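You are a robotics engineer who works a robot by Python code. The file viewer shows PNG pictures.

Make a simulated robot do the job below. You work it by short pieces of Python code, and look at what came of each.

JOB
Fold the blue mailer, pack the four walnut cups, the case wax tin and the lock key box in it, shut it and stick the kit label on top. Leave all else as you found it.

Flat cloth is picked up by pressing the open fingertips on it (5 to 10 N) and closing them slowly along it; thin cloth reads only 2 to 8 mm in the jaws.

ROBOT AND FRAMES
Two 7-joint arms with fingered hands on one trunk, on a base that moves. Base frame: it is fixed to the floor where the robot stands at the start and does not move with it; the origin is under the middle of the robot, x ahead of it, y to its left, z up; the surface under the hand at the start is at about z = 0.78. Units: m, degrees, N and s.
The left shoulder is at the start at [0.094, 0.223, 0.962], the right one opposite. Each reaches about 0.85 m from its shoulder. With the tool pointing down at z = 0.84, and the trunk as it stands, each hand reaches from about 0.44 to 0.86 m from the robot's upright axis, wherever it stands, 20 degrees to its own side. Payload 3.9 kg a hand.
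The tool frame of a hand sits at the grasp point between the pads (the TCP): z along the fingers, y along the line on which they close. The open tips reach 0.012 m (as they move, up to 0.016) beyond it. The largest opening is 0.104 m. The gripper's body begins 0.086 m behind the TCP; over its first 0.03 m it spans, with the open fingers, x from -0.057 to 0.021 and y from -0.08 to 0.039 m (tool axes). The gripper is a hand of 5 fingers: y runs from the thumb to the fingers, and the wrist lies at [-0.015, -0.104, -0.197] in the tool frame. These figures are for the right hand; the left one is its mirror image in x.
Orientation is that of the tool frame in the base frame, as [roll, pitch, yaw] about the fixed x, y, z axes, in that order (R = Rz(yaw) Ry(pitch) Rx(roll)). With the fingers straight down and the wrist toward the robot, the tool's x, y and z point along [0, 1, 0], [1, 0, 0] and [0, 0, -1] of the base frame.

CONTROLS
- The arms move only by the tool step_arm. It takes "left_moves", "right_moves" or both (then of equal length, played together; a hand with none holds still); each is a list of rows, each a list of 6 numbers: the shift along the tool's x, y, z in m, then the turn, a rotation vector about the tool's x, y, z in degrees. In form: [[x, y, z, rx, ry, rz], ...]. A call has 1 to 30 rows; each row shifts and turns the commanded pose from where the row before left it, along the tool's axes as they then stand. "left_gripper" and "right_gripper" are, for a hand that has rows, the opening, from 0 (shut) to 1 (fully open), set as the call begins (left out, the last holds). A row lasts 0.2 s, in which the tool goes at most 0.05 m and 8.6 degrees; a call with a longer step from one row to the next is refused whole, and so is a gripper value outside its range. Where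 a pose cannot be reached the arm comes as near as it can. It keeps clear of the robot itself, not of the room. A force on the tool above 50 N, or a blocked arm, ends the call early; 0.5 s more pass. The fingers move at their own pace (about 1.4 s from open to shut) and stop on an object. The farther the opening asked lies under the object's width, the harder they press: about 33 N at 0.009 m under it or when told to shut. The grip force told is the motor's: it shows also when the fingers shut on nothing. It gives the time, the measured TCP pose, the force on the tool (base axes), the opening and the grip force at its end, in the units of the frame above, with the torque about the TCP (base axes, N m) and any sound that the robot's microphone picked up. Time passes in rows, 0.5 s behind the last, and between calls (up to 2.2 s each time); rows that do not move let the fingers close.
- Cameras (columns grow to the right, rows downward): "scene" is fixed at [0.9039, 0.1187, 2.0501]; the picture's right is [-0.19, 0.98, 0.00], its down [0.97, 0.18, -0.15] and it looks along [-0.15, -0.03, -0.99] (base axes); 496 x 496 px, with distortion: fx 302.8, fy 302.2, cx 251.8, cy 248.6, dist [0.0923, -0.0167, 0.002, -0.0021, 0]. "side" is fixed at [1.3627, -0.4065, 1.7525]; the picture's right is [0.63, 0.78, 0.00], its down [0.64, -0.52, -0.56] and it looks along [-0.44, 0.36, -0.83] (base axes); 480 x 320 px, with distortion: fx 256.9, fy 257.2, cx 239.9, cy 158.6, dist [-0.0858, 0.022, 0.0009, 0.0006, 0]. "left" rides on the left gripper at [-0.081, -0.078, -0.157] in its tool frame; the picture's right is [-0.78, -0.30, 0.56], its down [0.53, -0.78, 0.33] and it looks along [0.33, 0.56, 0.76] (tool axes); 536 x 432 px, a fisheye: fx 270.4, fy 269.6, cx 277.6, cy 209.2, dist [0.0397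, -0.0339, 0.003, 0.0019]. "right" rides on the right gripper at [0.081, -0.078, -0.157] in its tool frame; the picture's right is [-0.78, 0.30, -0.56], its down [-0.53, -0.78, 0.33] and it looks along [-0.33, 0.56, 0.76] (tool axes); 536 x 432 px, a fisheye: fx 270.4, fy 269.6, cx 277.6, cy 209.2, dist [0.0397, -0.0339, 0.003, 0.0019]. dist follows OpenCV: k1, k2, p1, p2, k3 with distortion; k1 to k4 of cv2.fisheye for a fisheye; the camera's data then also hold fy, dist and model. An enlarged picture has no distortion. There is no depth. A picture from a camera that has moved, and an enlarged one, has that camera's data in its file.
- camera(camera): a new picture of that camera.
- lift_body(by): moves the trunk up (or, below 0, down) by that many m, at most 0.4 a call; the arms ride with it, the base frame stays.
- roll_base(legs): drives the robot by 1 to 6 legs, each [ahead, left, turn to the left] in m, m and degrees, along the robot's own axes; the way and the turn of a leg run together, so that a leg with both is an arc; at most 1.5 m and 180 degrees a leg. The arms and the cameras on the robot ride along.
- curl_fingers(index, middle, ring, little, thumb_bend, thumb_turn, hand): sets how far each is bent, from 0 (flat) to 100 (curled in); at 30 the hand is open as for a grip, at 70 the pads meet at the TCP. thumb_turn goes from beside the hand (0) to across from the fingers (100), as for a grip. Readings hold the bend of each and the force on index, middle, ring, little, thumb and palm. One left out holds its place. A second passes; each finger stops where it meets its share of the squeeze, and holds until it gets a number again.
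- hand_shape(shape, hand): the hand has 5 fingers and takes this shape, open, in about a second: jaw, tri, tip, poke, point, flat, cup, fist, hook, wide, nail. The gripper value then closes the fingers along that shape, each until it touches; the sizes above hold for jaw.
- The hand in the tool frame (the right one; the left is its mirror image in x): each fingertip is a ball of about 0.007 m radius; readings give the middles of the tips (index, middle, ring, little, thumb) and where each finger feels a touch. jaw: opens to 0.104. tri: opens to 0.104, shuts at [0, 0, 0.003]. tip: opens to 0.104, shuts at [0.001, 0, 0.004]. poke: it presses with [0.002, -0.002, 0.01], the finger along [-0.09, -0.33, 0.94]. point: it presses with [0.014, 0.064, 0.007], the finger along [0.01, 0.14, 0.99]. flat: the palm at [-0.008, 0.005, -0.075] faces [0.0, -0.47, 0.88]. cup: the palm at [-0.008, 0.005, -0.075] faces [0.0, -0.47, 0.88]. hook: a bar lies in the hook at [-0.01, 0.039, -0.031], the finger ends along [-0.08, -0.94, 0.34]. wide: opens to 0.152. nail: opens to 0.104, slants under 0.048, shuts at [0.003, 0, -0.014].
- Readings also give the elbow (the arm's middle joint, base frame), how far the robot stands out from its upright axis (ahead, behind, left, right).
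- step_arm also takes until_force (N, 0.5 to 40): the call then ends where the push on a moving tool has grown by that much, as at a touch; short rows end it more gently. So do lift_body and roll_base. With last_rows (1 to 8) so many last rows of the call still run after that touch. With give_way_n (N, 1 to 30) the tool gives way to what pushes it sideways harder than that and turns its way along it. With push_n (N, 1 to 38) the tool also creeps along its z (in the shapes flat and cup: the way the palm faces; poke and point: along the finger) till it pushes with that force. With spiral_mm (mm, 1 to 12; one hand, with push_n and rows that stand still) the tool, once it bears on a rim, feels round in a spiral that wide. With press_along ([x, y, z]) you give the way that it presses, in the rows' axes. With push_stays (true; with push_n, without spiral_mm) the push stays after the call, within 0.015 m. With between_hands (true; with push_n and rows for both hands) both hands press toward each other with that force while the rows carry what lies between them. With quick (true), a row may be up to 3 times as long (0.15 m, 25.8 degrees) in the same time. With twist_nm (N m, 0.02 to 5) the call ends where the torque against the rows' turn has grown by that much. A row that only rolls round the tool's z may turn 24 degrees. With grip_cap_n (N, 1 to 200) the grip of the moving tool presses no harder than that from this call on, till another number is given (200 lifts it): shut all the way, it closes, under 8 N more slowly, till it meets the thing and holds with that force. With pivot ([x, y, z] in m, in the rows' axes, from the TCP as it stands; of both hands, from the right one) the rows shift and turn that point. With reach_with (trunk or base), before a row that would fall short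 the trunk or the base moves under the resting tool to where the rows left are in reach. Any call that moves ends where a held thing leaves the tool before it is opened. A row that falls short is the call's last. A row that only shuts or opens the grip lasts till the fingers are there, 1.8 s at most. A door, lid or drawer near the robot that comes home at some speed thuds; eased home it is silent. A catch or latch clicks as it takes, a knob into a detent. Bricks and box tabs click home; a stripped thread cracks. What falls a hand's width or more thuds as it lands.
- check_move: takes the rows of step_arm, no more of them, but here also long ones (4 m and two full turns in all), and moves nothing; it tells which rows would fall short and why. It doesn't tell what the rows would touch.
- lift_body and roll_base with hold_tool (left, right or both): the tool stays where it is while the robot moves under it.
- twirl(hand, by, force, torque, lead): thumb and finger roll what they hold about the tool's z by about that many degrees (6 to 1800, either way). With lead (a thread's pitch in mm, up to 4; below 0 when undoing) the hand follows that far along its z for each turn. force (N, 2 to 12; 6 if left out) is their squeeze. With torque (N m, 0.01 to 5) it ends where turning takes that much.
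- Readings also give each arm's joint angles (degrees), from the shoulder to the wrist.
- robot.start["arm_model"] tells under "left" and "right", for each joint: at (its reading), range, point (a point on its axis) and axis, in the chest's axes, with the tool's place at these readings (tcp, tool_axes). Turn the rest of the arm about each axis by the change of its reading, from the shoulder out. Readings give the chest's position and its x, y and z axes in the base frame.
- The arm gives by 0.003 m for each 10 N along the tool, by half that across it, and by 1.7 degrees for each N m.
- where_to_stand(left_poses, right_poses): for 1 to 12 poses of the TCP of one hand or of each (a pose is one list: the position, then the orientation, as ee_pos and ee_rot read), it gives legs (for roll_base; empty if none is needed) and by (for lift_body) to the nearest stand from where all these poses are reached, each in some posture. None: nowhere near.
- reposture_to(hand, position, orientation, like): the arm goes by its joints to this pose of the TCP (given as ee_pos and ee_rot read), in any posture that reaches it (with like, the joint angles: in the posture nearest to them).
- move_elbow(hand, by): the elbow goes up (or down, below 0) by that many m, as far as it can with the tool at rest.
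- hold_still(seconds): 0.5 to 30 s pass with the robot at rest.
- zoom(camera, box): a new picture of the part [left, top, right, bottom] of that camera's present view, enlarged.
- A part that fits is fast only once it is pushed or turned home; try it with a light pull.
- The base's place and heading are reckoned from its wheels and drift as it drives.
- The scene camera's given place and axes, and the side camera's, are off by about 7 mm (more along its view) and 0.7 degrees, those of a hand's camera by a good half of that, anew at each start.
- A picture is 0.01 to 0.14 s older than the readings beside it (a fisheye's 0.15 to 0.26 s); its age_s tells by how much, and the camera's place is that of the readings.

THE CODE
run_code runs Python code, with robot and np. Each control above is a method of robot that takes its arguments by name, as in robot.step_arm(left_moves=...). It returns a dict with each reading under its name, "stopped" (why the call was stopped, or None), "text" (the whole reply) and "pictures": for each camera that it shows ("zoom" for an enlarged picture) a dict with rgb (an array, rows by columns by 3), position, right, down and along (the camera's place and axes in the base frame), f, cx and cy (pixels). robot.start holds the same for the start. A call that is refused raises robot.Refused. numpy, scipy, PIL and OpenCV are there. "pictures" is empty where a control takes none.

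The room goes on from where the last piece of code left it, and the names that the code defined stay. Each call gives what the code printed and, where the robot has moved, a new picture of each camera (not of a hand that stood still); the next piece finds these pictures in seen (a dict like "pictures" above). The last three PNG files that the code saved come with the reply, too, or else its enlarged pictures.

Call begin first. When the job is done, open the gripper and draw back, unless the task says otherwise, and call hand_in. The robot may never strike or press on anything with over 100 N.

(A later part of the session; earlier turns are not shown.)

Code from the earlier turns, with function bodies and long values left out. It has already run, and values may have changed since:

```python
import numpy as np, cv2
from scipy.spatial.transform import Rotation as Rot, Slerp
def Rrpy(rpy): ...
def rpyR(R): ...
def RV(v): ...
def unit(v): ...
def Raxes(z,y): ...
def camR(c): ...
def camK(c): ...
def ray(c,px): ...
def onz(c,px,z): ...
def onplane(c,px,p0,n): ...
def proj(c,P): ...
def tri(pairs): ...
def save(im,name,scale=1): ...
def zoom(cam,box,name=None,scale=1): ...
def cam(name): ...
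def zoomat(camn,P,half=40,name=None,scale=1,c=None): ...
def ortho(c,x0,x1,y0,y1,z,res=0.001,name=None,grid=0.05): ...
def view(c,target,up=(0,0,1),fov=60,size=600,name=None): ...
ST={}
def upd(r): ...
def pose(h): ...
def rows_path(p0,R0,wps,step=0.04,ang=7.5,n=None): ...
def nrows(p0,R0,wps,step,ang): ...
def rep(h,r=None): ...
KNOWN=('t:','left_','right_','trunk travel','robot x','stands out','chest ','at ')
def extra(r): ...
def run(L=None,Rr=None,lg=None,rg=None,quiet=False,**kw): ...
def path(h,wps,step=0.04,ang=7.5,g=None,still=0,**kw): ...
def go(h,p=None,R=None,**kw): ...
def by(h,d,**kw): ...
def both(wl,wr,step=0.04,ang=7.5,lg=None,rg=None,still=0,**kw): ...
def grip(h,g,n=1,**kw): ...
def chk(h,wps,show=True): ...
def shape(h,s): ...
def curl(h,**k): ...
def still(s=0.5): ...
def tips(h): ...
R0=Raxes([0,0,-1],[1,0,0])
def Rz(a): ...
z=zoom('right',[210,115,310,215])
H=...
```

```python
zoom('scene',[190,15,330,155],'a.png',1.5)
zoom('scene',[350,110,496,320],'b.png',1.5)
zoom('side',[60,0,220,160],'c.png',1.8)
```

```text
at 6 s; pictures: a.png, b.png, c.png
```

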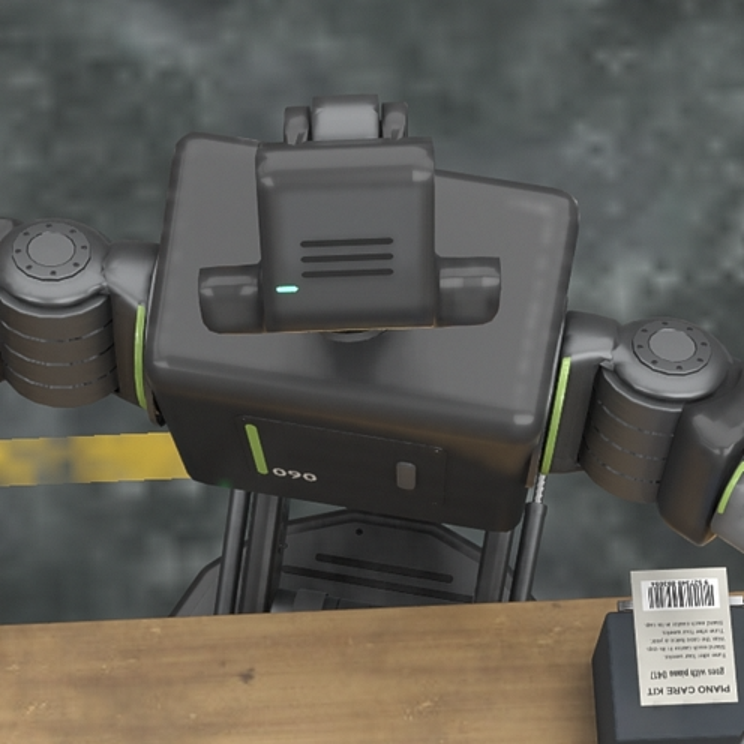

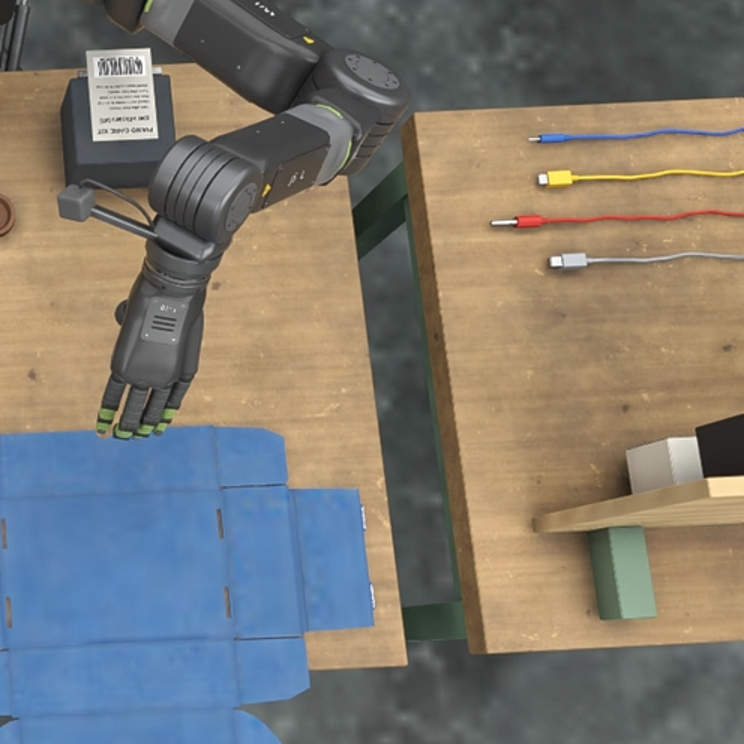

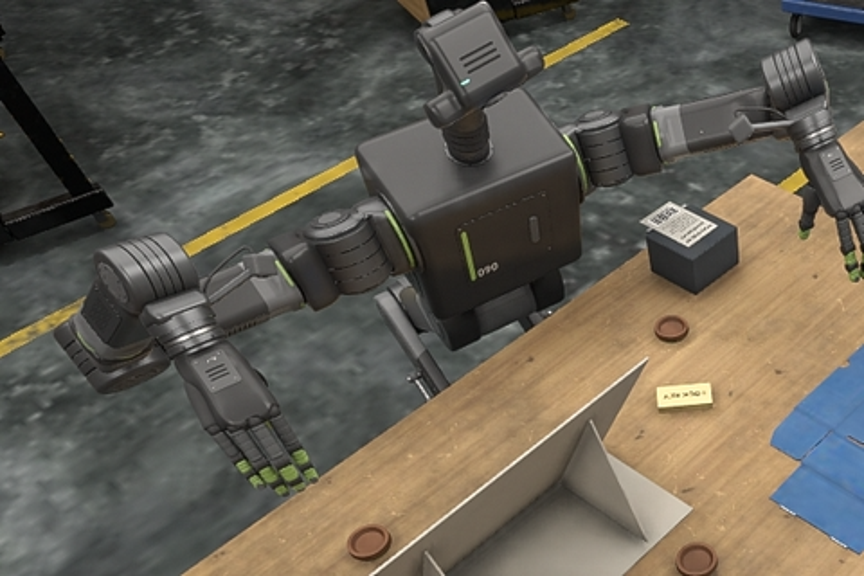

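```python
go('right',[0.47,-0.3,1.02],R0)
r=upd(robot.roll_base(legs=[[-0.35,0,0]])); extra(r); print(r['text'])
```

```text
>> right joints allow a turn about the tool's z of: [80.0, -30.0]
right p=[ 0.4748 -0.3029  1.0208] rpy=[179.9, 0.1, 90.0] F=[-0.2, 0.3, 0.1] w=0.1036 g=0.0 ff=[0.0, 0.0, 0.1, 0.1, 0.1, 0.1]
t: 10.2
left_ee_pos: [0.2294, 0.3009, 1.0015]
left_ee_rot: [-180.0, -0.1, 89.6]
left_wrist_force: [0.0, -0.7, 0.4]
left_torque: [0.0, -0.01, -0.01]
left_grip_width: 0.1033
left_finger_force: 0.1
left_shape: jaw
left_bend: [30.0, 30.0, 30.0, 30.0, 30.0, 97.0]
left_finger forces: [0.0, 0.0, 0.0, 0.0, 0.0, 0.0]
left_fingertips: [[-0.006, 0.0573, 0.0037], [0.0106, 0.0589, 0.0042], [0.0284, 0.0601, -0.0003], [0.0432, 0.0573, -0.0186], [0.0003, -0.059, 0.0019]]
left_joint angles: [122.5, 56.0, -70.0, 95.5, 78.9, -93.6, 37.1]
left_elbow: [-0.0685, 0.4823, 1.0346]
right_ee_pos: [0.1197, -0.3046, 1.0198]
right_ee_rot: [179.8, 0.0, 89.6]
right_wrist_force: [-0.8, -0.8, -0.5]
right_torque: [0.0, -0.01, 0.0]
right_grip_width: 0.1036
right_finger_force: 0.0
right_shape: jaw
right_bend: [30.0, 30.0, 30.0, 30.0, 30.0, 97.0]
right_finger forces: [0.1, 0.0, 0.0, 0.0, 0.0, 0.0]
right_fingertips: [[0.006, 0.0576, 0.0035], [-0.0112, 0.0593, 0.0038], [-0.0282, 0.0585, -0.0001], [-0.0431, 0.0572, -0.0187], [-0.0001, -0.0588, 0.0023]]
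right_joint angles: [122.1, 64.7, -58.3, 113.0, -93.7, 104.8, -134.7]
right_elbow: [-0.1186, -0.5102, 1.0249]
trunk travel left (down, up): [-0.109, 0.282]
robot x, y, heading: [-0.3505, 0.0009, -0.7]
stands out: [0.653, 0.444, 0.558, 0.588]
chest position: [-0.297, 0.0017, 0.9837]
chest axes: [[0.96, -0.0066, -0.28], [0.007, 1.0, 0.0001], [0.28, -0.002, 0.96]]
at 10 s; pictures: scene, right, left, side
```

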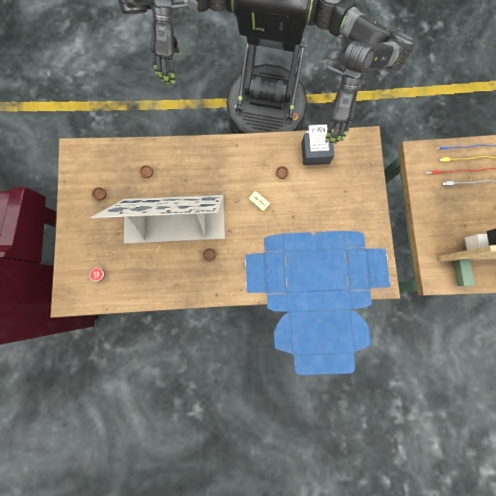

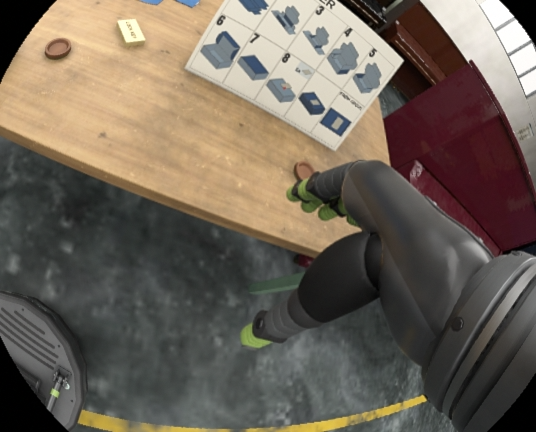

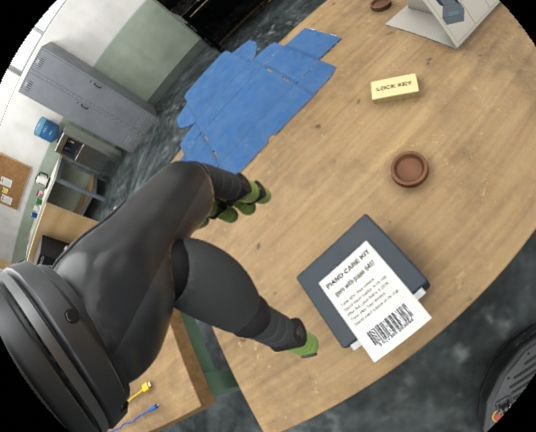

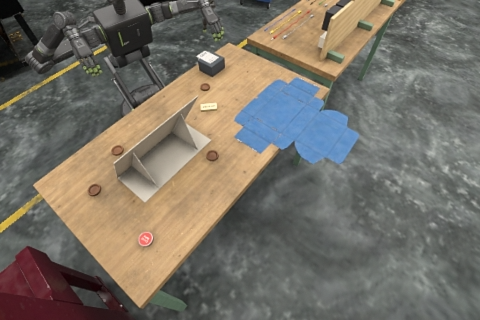

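```python
REF={}
REF['scene']=cam('scene'); REF['side']=cam('side')
REF['blank']=zoom('scene',[235,220,400,385])
REF['disp_l']=zoom('left',[280,200,450,370],'a.png',1.5)
REF['disp_s']=zoom('scene',[290,110,350,170],'b.png',1.5)
REF['disp_d']=zoom('side',[185,40,235,90])
for nm,b in dict(t1=[45,120,245,320],t2=[220,110,420,310]).items(): REF[nm]=zoom('scene',b)
save(REF['blank'],'c.png',2)
r=upd(robot.lift_body(by=0.1)); extra(r)
for k in ['chest position','chest axes','trunk travel left (down, up)','left_ee_pos','right_ee_pos','stands out','left_joint angles','right_joint angles']: print(k,ST[k])
```

```text
chest position [-0.3449, 0.0019, 1.0946]
chest axes [[0.9929, -0.0069, -0.1189], [0.007, 1.0, 0.0001], [0.1188, -0.0009, 0.9929]]
trunk travel left (down, up) [-0.209, 0.182]
left_ee_pos [0.2307, 0.3005, 1.0989]
right_ee_pos [0.1214, -0.3051, 1.1187]
stands out [0.654, 0.41, 0.52, 0.574]
left_joint angles [92.6, 43.9, -42.5, 87.2, 60.2, -102.8, 27.7]
right_joint angles [100.9, 58.8, -49.9, 107.3, -102.7, 105.1, -139.1]
at 12 s; pictures: scene, right, left, side, a.png, b.png, c.png
```

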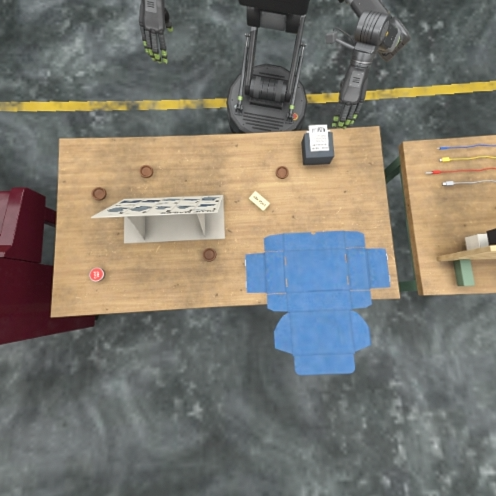

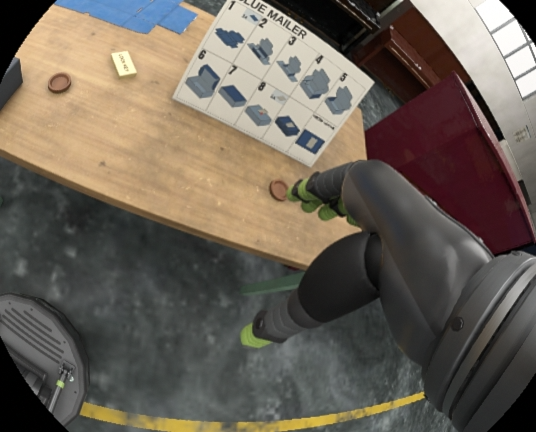

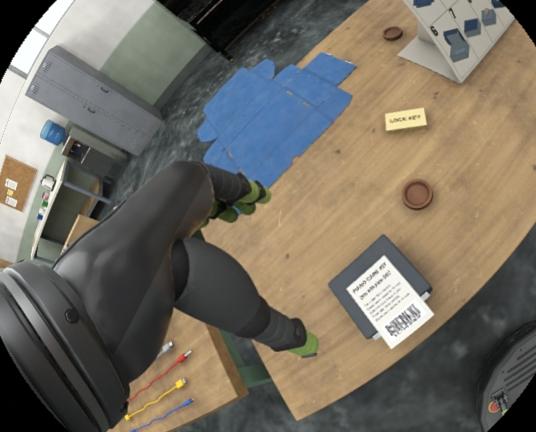

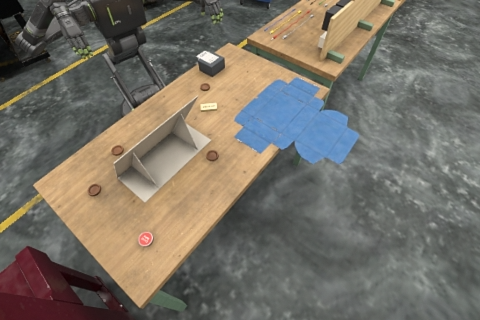

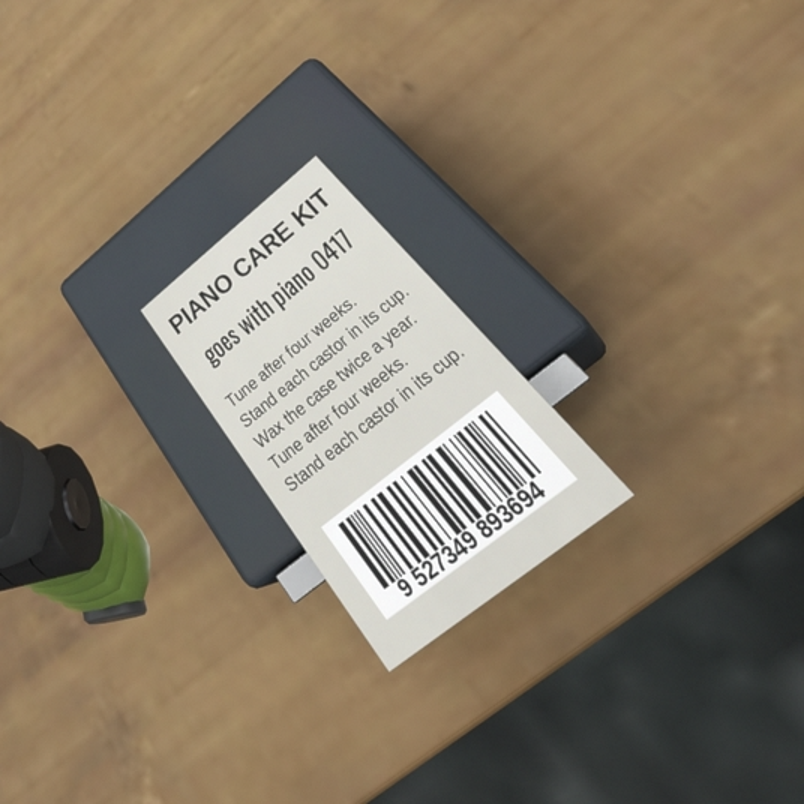

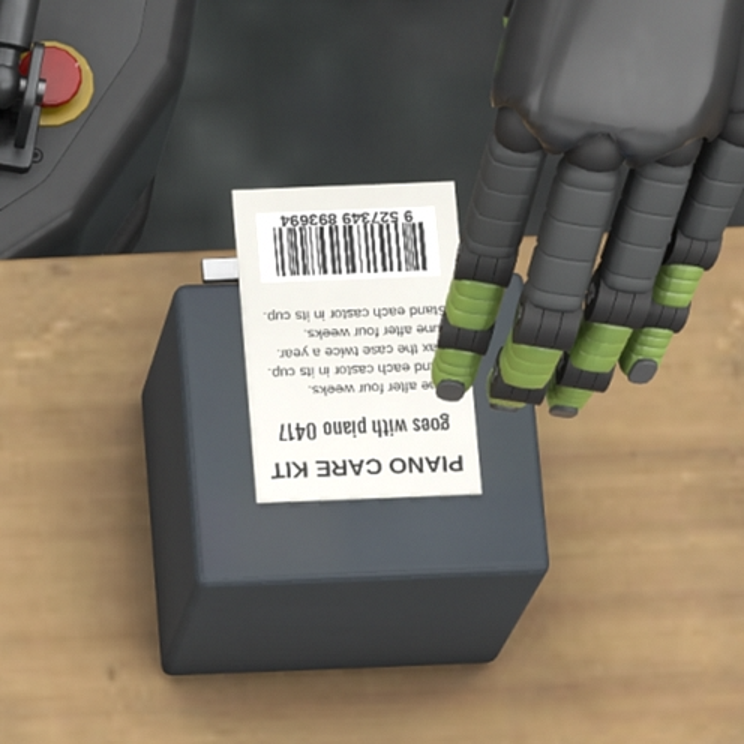

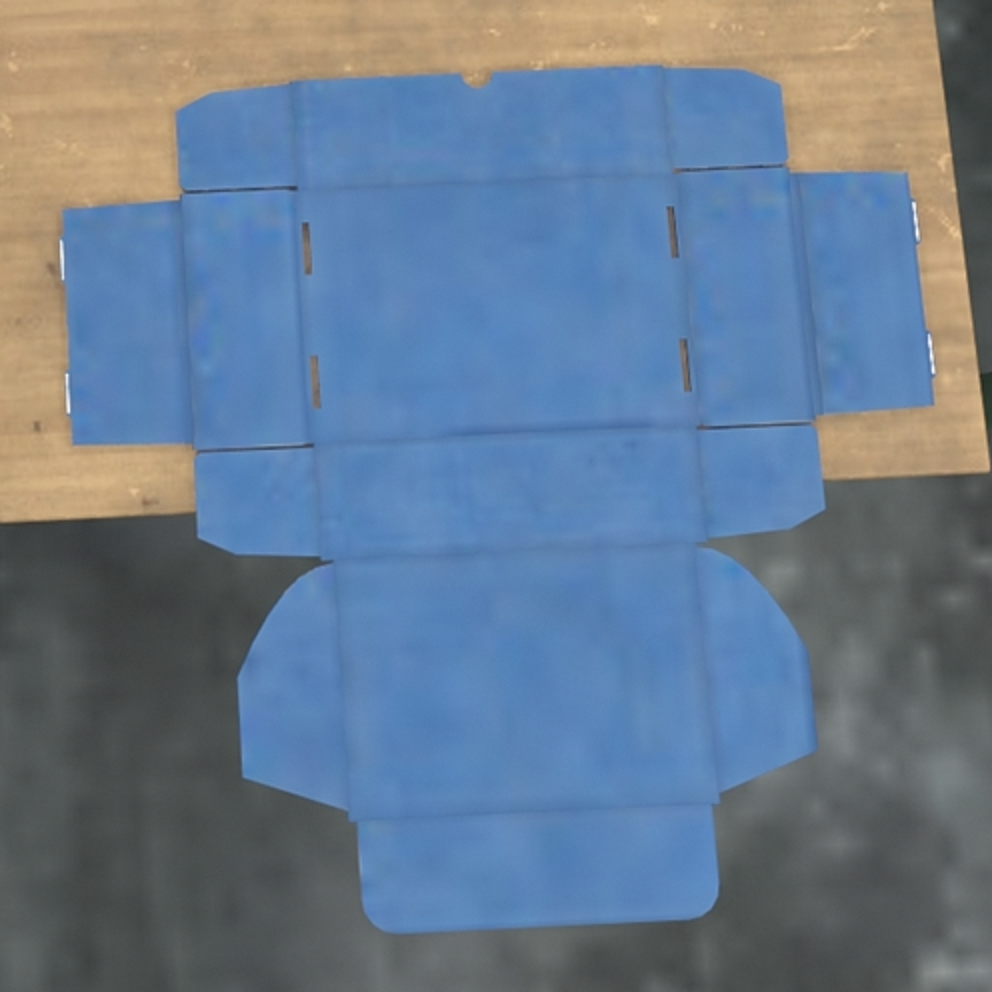

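```python
TH=13.3
U=np.array([np.cos(np.radians(TH)),np.sin(np.radians(TH)),0]); V=np.array([-U[1],U[0],0]); Z=np.array([0,0,1.])
RT=np.stack([U,V,Z],1)
def W(u,v=None,z=None):
    if v is None: return np.array(u,float)@RT.T
    return RT@np.array([u,v,z],float)
def T(p): return np.array(p,float)@RT
r=upd(robot.roll_base(legs=[[0,0,14.0],[0.29,0.05,0]])); extra(r); print(r['stopped'])
for k in ['robot x, y, heading','chest position','chest axes','trunk travel left (down, up)','left_ee_pos','right_ee_pos','left_ee_rot','stands out']: print(k,ST[k])
print(T(ST['chest position']))
```

```text
None
robot x, y, heading [-0.0816, 0.1214, 13.3]
chest position [-0.0745, 0.1205, 1.0943]
chest axes [[0.9662, 0.2288, -0.1187], [-0.2304, 0.9731, 0.0001], [0.1156, 0.0272, 0.9929]]
trunk travel left (down, up) [-0.211, 0.18]
left_ee_pos [0.4132, 0.5462, 1.0995]
right_ee_pos [0.4492, -0.0667, 1.1202]
left_ee_rot [179.9, 0.0, 103.3]
stands out [0.654, 0.41, 0.52, 0.574]
[-0.0448  0.1344  1.0943]
at 16 s; pictures: scene, right, left, side
```

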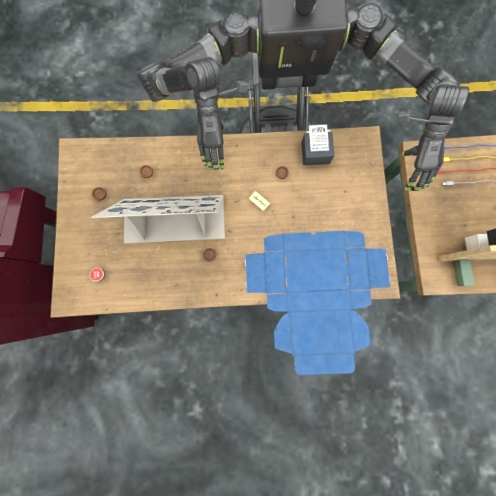

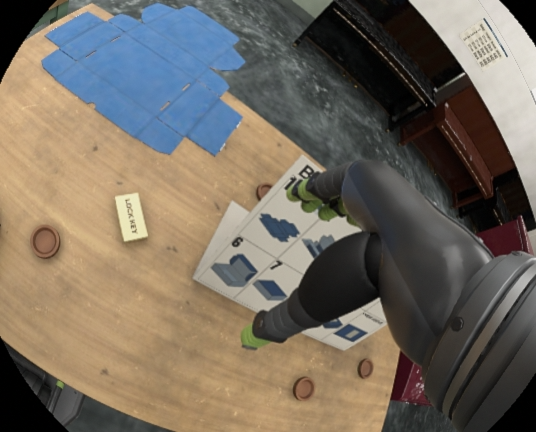

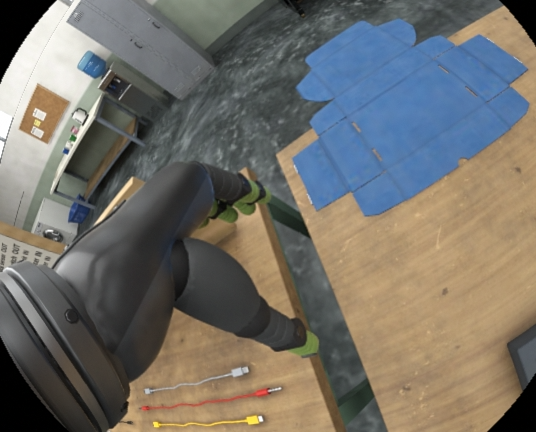

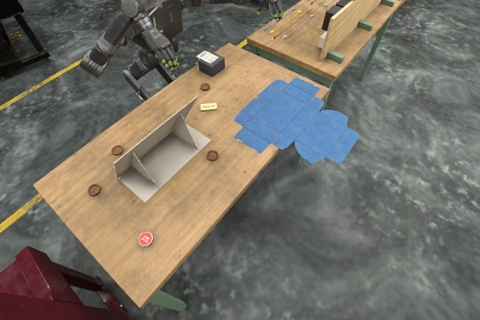

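```python
lib3 = r'''
ODO=dict(R=np.eye(3),t=np.zeros(3))   # correction of odometry, table frame
def toT(p): return ODO['R']@(RT.T@np.array(p,float))+ODO['t']
def toTR(R): return ODO['R']@RT.T@R
def fromT(p): return RT@(ODO['R'].T@(np.array(p,float)-ODO['t']))
def fromTR(R): return RT@ODO['R'].T@R
def pose(h): return toT(ST[h+'_ee_pos']), toTR(Rrpy(ST[h+'_ee_rot']))
def force(h): return toTR(np.array(ST[h+'_wrist_force'],float))
CAL={k:np.zeros(6) for k in('scene','side','left','right')}
def fixcam(c,name,cal=None):
    c=dict(c); cal=CAL[name] if cal is None else cal
    if name in('left','right'): R=toTR(camR(c)); p=toT(c['position'])
    else: R=RT.T@camR(c); p=RT.T@np.array(c['position'])
    p=p+R@cal[:3]; R=R@RV(cal[3:])
    c.update(position=p,right=R[:,0],down=R[:,1],along=R[:,2],name=name); return c
def rawcam(name): return robot.camera(camera=name)['pictures'][name]
def cam(name): return fixcam(rawcam(name),name)
def zoom(camn,box,name=None,scale=1):
    c=fixcam(robot.zoom(camera=camn,box=[int(b) for b in box])['pictures']['zoom'],camn)
    if name: save(c,name,scale)
    return c
def rep(h,r=None):
    p,R=pose(h)
    print('%s p=%s z=%s y=%s F=%s w=%.4f g=%.1f ff=%s q=%s'%(h[0].upper(),p,R[:,2].round(2),R[:,1].round(2),force(h).round(1),ST[h+'_grip_width'],ST[h+'_finger_force'],ST.get(h+'_finger forces'),np.round(ST[h+'_joint angles']).astype(int)))
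KNOWN=KNOWN+('left joints allow','right joints allow')
def Rx(a): return RV([a,0,0])
def Ry(a): return RV([0,a,0])
'''
open('lib3.py','w').write(lib3); exec(lib3)
rep('left'); rep('right')
CI=[]
def grab():
    still(0.5)
    for h in('left','right'): CI.append((h,rawcam(h)))
grab()
seq=[(([0.55,0.36,1.02],R0),([0.48,-0.06,1.02],R0)),
     (([0.66,0.36,0.92],Rz(-20)@R0),([0.62,-0.02,0.93],Rz(20)@R0)),
     (([0.58,0.34,0.92],Rz(-45)@R0),([0.55,0.0,0.92],Rz(45)@R0)),
     (([0.62,0.34,0.95],Rz(10)@Ry(-20)@R0),([0.62,-0.02,0.95],Rz(10)@Ry(-20)@R0)),
     (([0.52,0.34,0.9],Rz(-10)@R0),([0.5,0.0,0.9],Rz(0)@R0))]
for l,r_ in seq:
    both([l],[r_]); grab()
print(ST['chest position'])
```

```text
L p=[0.5278 0.4365 1.0995] z=[ 0. -0. -1.] y=[ 1. -0.  0.] F=[-0.3  0.8 -0.8] w=0.1033 g=0.0 ff=[0.1, 0.0, 0.1, 0.0, 0.0, 0.0] q=[  93   44  -43   87   60 -103   28]
R p=[ 0.4218 -0.1682  1.1202] z=[ 0.  0. -1.] y=[ 1. -0.  0.] F=[0.  0.  0.9] w=0.1036 g=0.1 ff=[0.1, 0.1, 0.0, 0.0, 0.1, 0.0] q=[ 101   59  -50  107 -103  105 -139]
L p=[0.5485 0.3571 1.0204] z=[ 0. -0. -1.] y=[ 1. -0.  0.] F=[-0.4  0.7  0.2] w=0.1033 g=0.1 ff=[0.0, 0.0, 0.1, 0.1, 0.1, 0.0] q=[ 84  37 -47  92  53 -97  38]
R p=[ 0.4795 -0.0618  1.0215] z=[ 0.  0. -1.] y=[ 1. -0.  0.] F=[0.4 0.6 0.9] w=0.1036 g=0.0 ff=[0.1, 0.1, 0.0, 0.0, 0.0, 0.0] q=[  92   46  -60  109 -117   97 -126]
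L p=[0.6609 0.362  0.9205] z=[-0. -0. -1.] y=[ 0.94 -0.34 -0.  ] F=[ 0.6 -0.6  0.2] w=0.1033 g=0.1 ff=[0.0, 0.1, 0.0, 0.0, 0.0, 0.0] q=[ 82  26 -48  56  58 -73  -1]
R p=[ 0.6208 -0.0181  0.9303] z=[-0.   -0.01 -1.  ] y=[ 0.94  0.35 -0.  ] F=[-0.8 -0.3  0.2] w=0.1036 g=0.1 ff=[0.1, 0.0, 0.0, 0.0, 0.0, 0.0] q=[  87   29  -65   72 -117   72 -161]
   >> right hand out of reach, approached as far as the arm can: row 3 (row 3: joint 7 at its end (1 is at the shoulder); short by 0.004 m and 2.0 degrees)
L p=[0.5983 0.3479 0.9201] z=[ 0.    0.01 -1.  ] y=[ 0.78 -0.62 -0.  ] F=[-0.1  0.6 -0.2] w=0.1033 g=0.0 ff=[0.0, 0.0, 0.1, 0.0, 0.0, 0.0] q=[ 77  34 -46  72  70 -77 -12]
R p=[ 0.5718 -0.0059  0.9223] z=[-0. -0. -1.] y=[ 0.8  0.6 -0. ] F=[0.6 0.7 1.3] w=0.1036 g=0.1 ff=[0.1, 0.0, 0.0, 0.0, 0.1, 0.1] q=[  98   38  -86   82  -95   58 -172]
L p=[0.6217 0.3382 0.9504] z=[ 0.33  0.05 -0.94] y=[0.93 0.16 0.34] F=[-0.1 -0.3  0.4] w=0.1033 g=0.0 ff=[0.0, 0.0, 0.1, 0.1, 0.0, 0.0] q=[ 71  32 -50  93  22 -80  51]
R p=[ 0.6214 -0.0214  0.9505] z=[ 0.34  0.06 -0.94] y=[0.92 0.17 0.34] F=[ 0.1 -0.1 -0.1] w=0.1036 g=0.0 ff=[0.0, 0.0, 0.0, 0.0, 0.1, 0.0] q=[  95   41  -86   92 -135   53 -125]
L p=[0.5224 0.3399 0.8995] z=[-0.  0. -1.] y=[ 0.98 -0.18 -0.  ] F=[0.3 0.7 0.4] w=0.1033 g=0.1 ff=[0.1, 0.0, 0.1, 0.0, 0.0, 0.0] q=[ 66  41 -46 102  49 -85  34]
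R p=[ 0.5007 -0.0012  0.8984] z=[ 0. -0. -1.] y=[ 1.  0. -0.] F=[-0.2  0.6  0.2] w=0.1036 g=0.0 ff=[0.0, 0.0, 0.1, 0.0, 0.0, 0.0] q=[  96   41  -88  107 -125   77 -110]
[-0.0747, 0.1205, 1.0964]
at 27 s; pictures: scene, right, left, side
```

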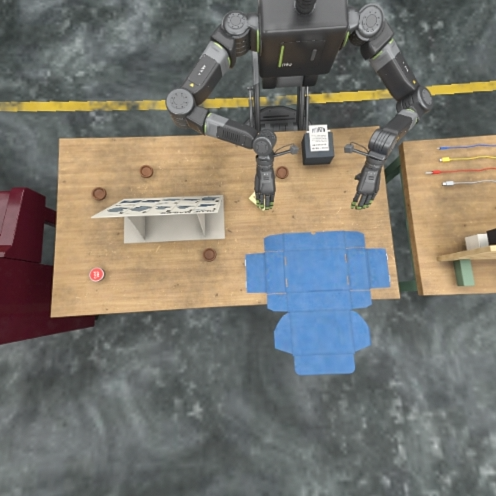

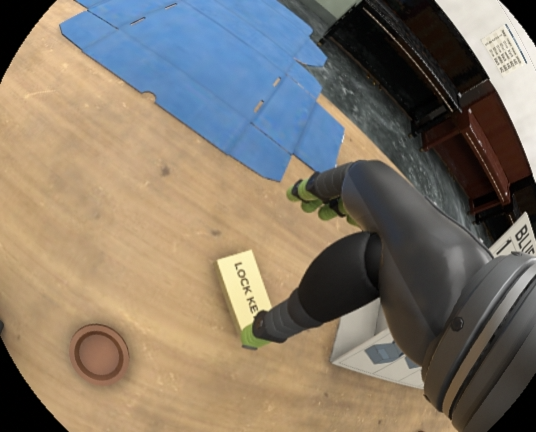

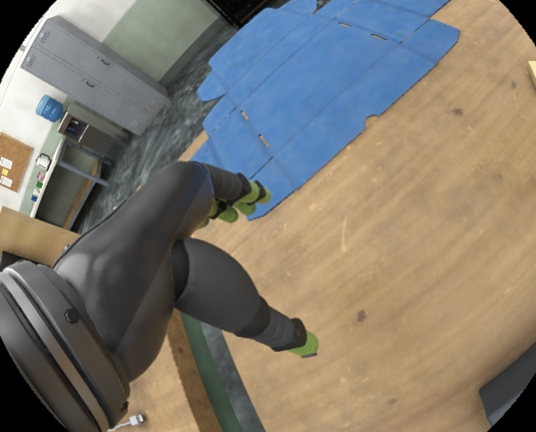

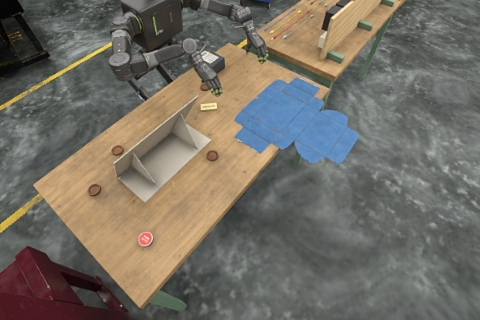

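```python
from scipy.optimize import least_squares
import PIL.Image
# raw refs (base frame) for the fixed cameras
RAWF=[('scene',REF['t1']),('scene',REF['t2'])]
for b in ([200,60,300,160],[130,100,260,230]):
    RAWF.append(('side',robot.zoom(camera='side',box=b)['pictures']['zoom']))
for b in ([230,160,320,250],[310,160,400,250]):
    RAWF.append(('scene',robot.zoom(camera='scene',box=b)['pictures']['zoom']))
ALL=CI+RAWF
X0,X1,Y0,Y1=0.2,0.95,-0.9,0.5
def woodmask(im):
    h=cv2.cvtColor(im,cv2.COLOR_RGB2HSV)
    m=((h[...,0]>=10)&(h[...,0]<=23)&(h[...,1]>55)&(h[...,2]>70)).astype(np.uint8)
    m=cv2.morphologyEx(m,cv2.MORPH_CLOSE,np.ones((7,7),np.uint8))
    return cv2.erode(m,np.ones((9,9),np.uint8))
def prep(c,zt):
    o=ortho(c,X0,X1,Y0,Y1,zt,grid=0)
    m=woodmask(o); g=cv2.cvtColor(o,cv2.COLOR_RGB2GRAY).astype(np.float32)
    g=cv2.GaussianBlur(g,(0,0),1.3)-cv2.GaussianBlur(g,(0,0),6)
    return g,m
def match(A,B,hw=22,sr=25,stepp=25,thr=0.7):
    ga,ma=A; gb,mb=B; out=[]
    for r in range(hw+sr,ga.shape[0]-hw-sr,stepp):
        for q in range(hw+sr,ga.shape[1]-hw-sr,stepp):
            if ma[r-hw:r+hw+1,q-hw:q+hw+1].mean()<0.99 or mb[r-hw:r+hw+1,q-hw:q+hw+1].mean()<0.7: continue
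            t=ga[r-hw:r+hw+1,q-hw:q+hw+1]
            gx=np.diff(t,axis=1).std()
            if gx<0.18: continue
            s=cv2.matchTemplate(gb[r-hw-sr:r+hw+sr+1,q-hw-sr:q+hw+sr+1],t,cv2.TM_CCOEFF_NORMED)
            i,j=np.unravel_index(s.argmax(),s.shape)
            if s[i,j]<thr or min(i,j)<1 or max(i,j)>2*sr-1: continue
            di=0.5*(s[i-1,j]-s[i+1,j])/(s[i-1,j]-2*s[i,j]+s[i+1,j]); dj=0.5*(s[i,j-1]-s[i,j+1])/(s[i,j-1]-2*s[i,j]+s[i,j+1])
            out.append((r,q,r+i-sr+di,q+j-sr+dj))
    return np.array(out)
def calib(zt,sr):
    cs=[fixcam(c,n) for n,c in ALL]; P=[prep(c,zt) for c in cs]; M=[]
    for a in range(len(cs)):
        for b in range(a+1,len(cs)):
            if ALL[a][0]==ALL[b][0] and a>=len(CI): continue
            m=match(P[a],P[b],sr=sr)
            if len(m)<4: continue
            pa=proj(cs[a],np.c_[X1-m[:,0]*.001,Y1-m[:,1]*.001,np.full(len(m),zt)]); pb=proj(cs[b],np.c_[X1-m[:,2]*.001,Y1-m[:,3]*.001,np.full(len(m),zt)])
            M.append((a,b,ray(cs[a],pa)@camR(cs[a]),ray(cs[b],pb)@camR(cs[b])))
    names=['scene','side','left','right']
    def res(x):
        cc=[fixcam(c,n,x[6*names.index(n):6*names.index(n)+6]) for n,c in ALL]; Rs=[camR(c) for c in cc]; out=[]
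        for a,b,da,db in M:
            A=da@Rs[a].T; B=db@Rs[b].T; oa=cc[a]['position']; ob=cc[b]['position']
            out.append(((oa+A*((x[24]-oa[2])/A[:,2])[:,None])-(ob+B*((x[24]-ob[2])/B[:,2])[:,None]))[:,:2].ravel()/0.001)
        pri=x[:24]/np.array([.007,.007,.012,.7,.7,.7]*2+[.004,.004,.005,.4,.4,.4]*2)*2
        return np.r_[np.concatenate(out),pri]
    x0=np.r_[np.concatenate([CAL[n] for n in names]),zt]
    s=least_squares(res,x0,loss='soft_l1',x_scale=np.r_[[.001]*3+[.1]*3].tolist()*4+[.001])
    for i,n in enumerate(names): CAL[n]=s.x[6*i:6*i+6]
    e=res(s.x)[:-24]; print(len(e)//2,'med',np.median(abs(res(x0)[:-24])),'->',np.median(abs(e)),np.percentile(abs(e),90),'z',s.x[24]); 
    print({(ALL[a][0],ALL[b][0]) for a,b,_,_ in M})
    return s.x[24]
import time; t0=time.time()
ZT=calib(0.78,30); ZT=calib(ZT,8); print(CAL,time.time()-t0)
```

```text
10960 med 4.257131770253054 -> 0.44907795328799627 1.5190618915963774 z 0.7798461932182853
{('side', 'scene'), ('right', 'left'), ('left', 'scene'), ('left', 'side'), ('right', 'right'), ('scene', 'side'), ('right', 'scene'), ('left', 'left'), ('right', 'side'), ('left', 'right')}
10728 med 0.4275903552771326 -> 0.42467530464004866 1.4242903174649935 z 0.779573015177352
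{('side', 'scene'), ('right', 'left'), ('left', 'scene'), ('left', 'side'), ('right', 'right'), ('scene', 'side'), ('right', 'scene'), ('left', 'left'), ('right', 'side'), ('left', 'right')}
{'scene': array([0.0019, 0.0002, 0.0025, 0.4285, 0.2411, 0.8312]), 'side': array([-0.0071, -0.0037, -0.0087, -0.3061,  0.101 , -0.0769]), 'left': array([ 0.0043, -0.0006,  0.0046, -0.1203, -0.4097,  0.1765]), 'right': array([-0.0048,  0.0016, -0.0023,  0.0366, -0.1003, -0.1963])} 38.02736306190491
at 27 s; pictures: 067_zoom.png, 068_zoom.png, 069_zoom.png
```

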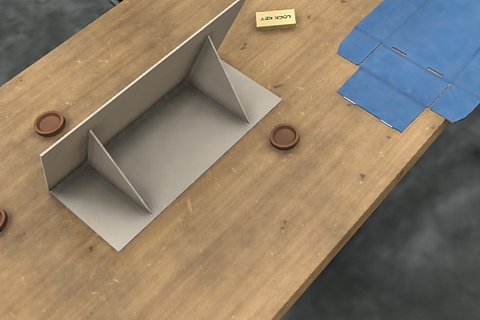

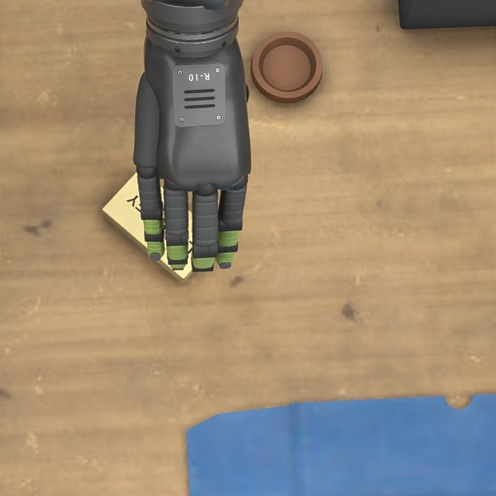

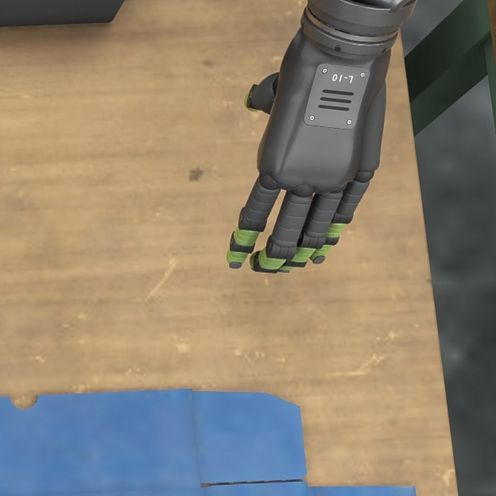

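```python
ZT=0.780
cb=fixcam(REF['blank'],'scene')
ortho(cb,0.6,1.25,-0.15,0.52,0.783,res=0.0006,name='a.png')
c0=fixcam(REF['scene'],'scene')
ortho(c0,0.1,1.0,-0.95,0.65,0.79,res=0.0012,name='b.png',grid=0.1)
pts=dict(fwL=(663,66),fwR=(291,82),fhR=(297,189),fhL=(676,171),bhR=(313,445),bhL=(697,427),bwR=(322,560),bwL=(709,541),lidR=(350,822),lidL=(719,803),sR1=(181,196),sR2=(193,449),sL1=(787,168),sL2=(814,419),iR1=(63,210),iR2=(73,444),iL1=(907,173),iL2=(934,405),slotR1=(304,222),slotR2=(317,408),slotL1=(670,206),slotL2=(688,391),tuck=(545,927),notch=(476,73),dR1=(237,678),dR2=(243,777),dL2=(816,749),earR=(176,110),earR2=(213,92),earR3=(180,186))
for k,p in pts.items(): print(k,onz(cb,np.array(p)/2-0.25,0.783))
```

```text
fwL [0.6485 0.3204 0.783 ]
fwR [0.6443 0.0595 0.783 ]
fhR [0.72   0.0578 0.783 ]
fhL [0.7232 0.3213 0.783 ]
bhR [0.8955 0.0551 0.783 ]
bhL [0.8993 0.3161 0.783 ]
bwR [0.972  0.0551 0.783 ]
bwL [0.9753 0.3157 0.783 ]
lidR [1.141 0.06  0.783]
lidL [1.1439 0.3031 0.783 ]
sR1 [ 0.72   -0.0227  0.783 ]
sR2 [ 0.8933 -0.0262  0.783 ]
sL1 [0.7258 0.3985 0.783 ]
sL2 [0.8987 0.3961 0.783 ]
iR1 [ 0.7249 -0.1047  0.783 ]
iR2 [ 0.885  -0.1071  0.783 ]
iL1 [0.7343 0.4812 0.783 ]
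iL2 [0.8943 0.4787 0.783 ]
slotR1 [0.7432 0.0609 0.783 ]
slotR2 [0.8709 0.0597 0.783 ]
slotL1 [0.7474 0.3144 0.783 ]
slotL2 [0.8747 0.3127 0.783 ]
tuck [1.214  0.1813 0.783 ]
notch [0.6456 0.1892 0.783 ]
dR1 [ 1.0451 -0.0074  0.783 ]
dR2 [ 1.1084 -0.008   0.783 ]
dL2 [1.1137 0.371  0.783 ]
earR [ 0.6593 -0.0221  0.783 ]
earR2 [0.6481 0.0046 0.783 ]
earR3 [ 0.713  -0.0229  0.783 ]
at 27 s; pictures: a.png, b.png
```

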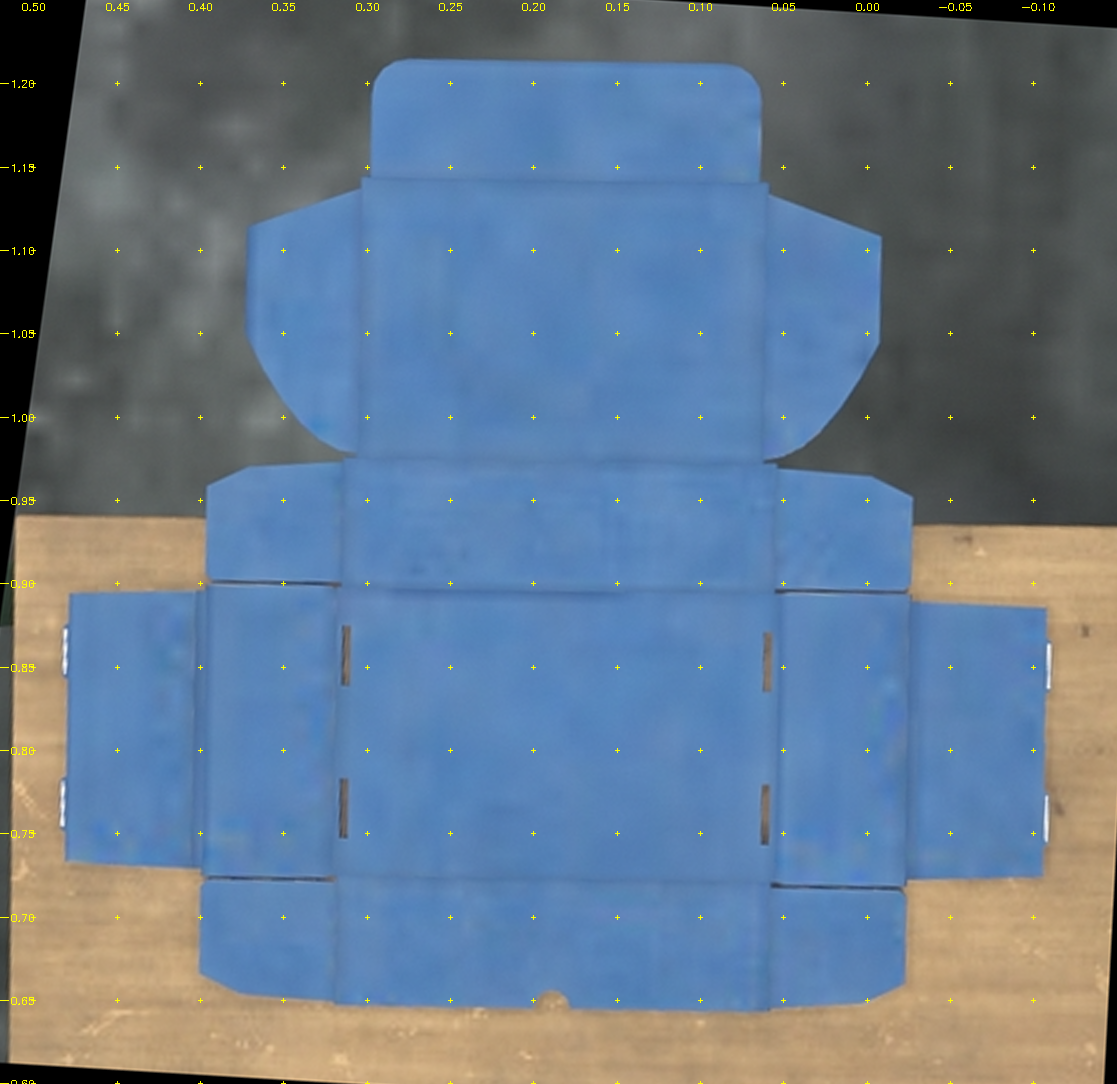

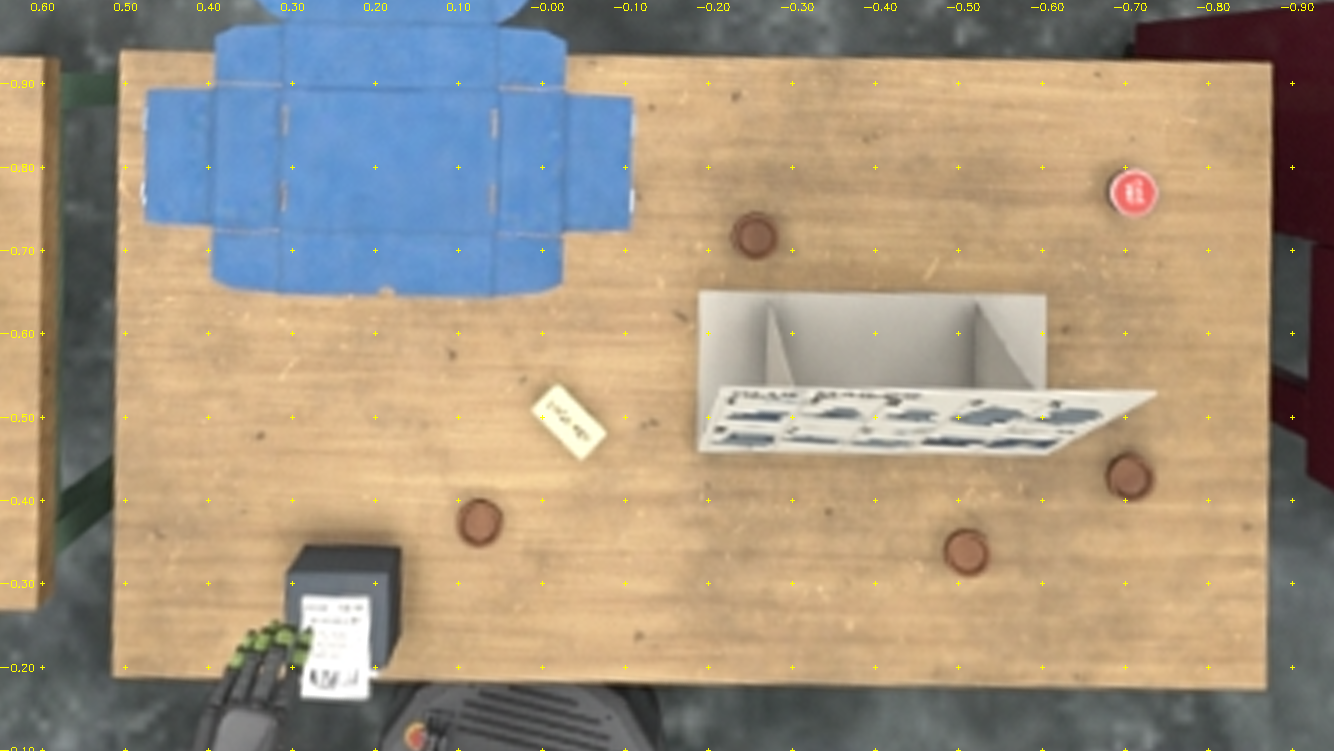

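```python
lib4 = r'''
AM=robot.start['arm_model']
def fk_chest(h,q):
    m=AM[h]; R=np.eye(3); t=np.zeros(3); pts=[]; axs=[]
    for i in range(7):
        a=unit(m['axis'][i]); p=np.array(m['point'][i]); pts.append(R@p+t); axs.append(R@a)
        Ri=RV(a*(q[i]-m['at'][i])); t=t+R@(p-Ri@p); R=R@Ri
    Rt=np.array(m['tool_axes']).T; u,s,vt=np.linalg.svd(Rt)
    return R@np.array(m['tcp'])+t, R@(u@vt), np.array(pts), np.array(axs)
def chest():
    u,s,vt=np.linalg.svd(np.array(ST['chest axes']).T); return toT(ST['chest position']), toTR(u@vt)
def fk(h,q=None,ch=None):
    q=ST[h+'_joint angles'] if q is None else q
    pc,Rc=ch or chest(); p,R,pts,axs=fk_chest(h,q); return pc+Rc@p, Rc@R, pc+pts@Rc.T, axs@Rc.T
def ik(h,p,R,q0=None,ch=None,it=60):
    q=np.array(ST[h+'_joint angles'] if q0 is None else q0,float); rg=np.array(AM[h]['range']); ch=ch or chest(); p=np.array(p,float)
    for k in range(it):
        pp,RR,pts,axs=fk(h,q,ch); e=np.r_[p-pp,0.3*Rot.from_matrix(R@RR.T).as_rotvec()]
        if np.linalg.norm(e)<2e-4: break
        J=np.r_[np.cross(axs,pp-pts).T,0.3*axs.T]; free=np.ones(7,bool)
        for _ in range(3):
            Jf=J*free; dq=np.degrees(Jf.T@np.linalg.solve(Jf@Jf.T+1e-3*np.eye(6),e))
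            bad=((q+dq>rg[:,1])|(q+dq<rg[:,0]))&free&((q>=rg[:,1]-1e-6)|(q<=rg[:,0]+1e-6))
            if not bad.any(): break
            free&=~bad
        dq*=min(1,10/max(1e-9,abs(dq).max())); q=np.clip(q+dq,rg[:,0],rg[:,1])
    return q,np.linalg.norm(e[:3]),np.degrees(np.linalg.norm(e[3:])/0.3)
def repost(h,p,R,like=None):
    a=dict(hand=h,position=[float(x) for x in fromT(p)],orientation=[float(x) for x in rpyR(fromTR(R))])
    if like is not None: a['like']=[float(x) for x in like]
    r=upd(robot.reposture_to(**a)); extra(r); rep(h); return r
'''
open('lib4.py','w').write(lib4); exec(lib4)
for h in('left','right'): print(fk(h)[0],pose(h)[0], fk(h)[2][3], toT(ST[h+'_elbow']))
both([([0.55,0.40,1.05],R0)],[([0.52,0.0,1.15],Ry(-25)@R0)])
q=np.array(ST['right_joint angles']); q2=q.copy(); q2[4]+=180; q2[5]*=-1; q2[6]+=180
print(q2, fk('right',q2)[0])
try: repost('right',[0.52,0.0,1.15],Ry(-25)@R0,like=q2)
except robot.Refused as e: print(e)
```

```text
[0.5183 0.3395 0.8998] [0.5222 0.3401 0.9   ] [0.2184 0.5633 0.9737] [0.2206 0.5633 0.9719]
[ 0.4979 -0.0015  0.9003] [ 0.4997 -0.0017  0.8998] [ 0.2543 -0.2862  1.0883] [ 0.2556 -0.2867  1.0869]
L p=[0.5474 0.3982 1.0485] z=[ 0.  0. -1.] y=[1. 0. 0.] F=[ 0.1 -0.2  0.4] w=0.1033 g=0.1 ff=[0.1, 0.1, 0.0, 0.0, 0.0, 0.0] q=[  85   39  -41   89   53 -100   31]
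R p=[0.5231 0.0013 1.1488] z=[ 0.42 -0.   -0.91] y=[ 0.91 -0.    0.42] F=[-0.1  0.1 -0.1] w=0.1036 g=0.1 ff=[0.0, 0.0, 0.1, 0.0, 0.1, 0.1] q=[ 115   39  -77  107 -126   85 -114]
[115.2  39.2 -76.9 107.3  54.  -85.1  65.6] [0.5198 0.0012 1.1507]
R p=[ 0.5185 -0.0002  1.1498] z=[ 0.42 -0.   -0.91] y=[ 0.91 -0.    0.42] F=[-0.5 -0.4  0.8] w=0.1037 g=0.2 ff=[0.0, 0.0, 0.0, 0.0, 0.0, 0.1] q=[111  39 -72 108  52 -88  64]
at 34 s; pictures: scene, right, left, side
```

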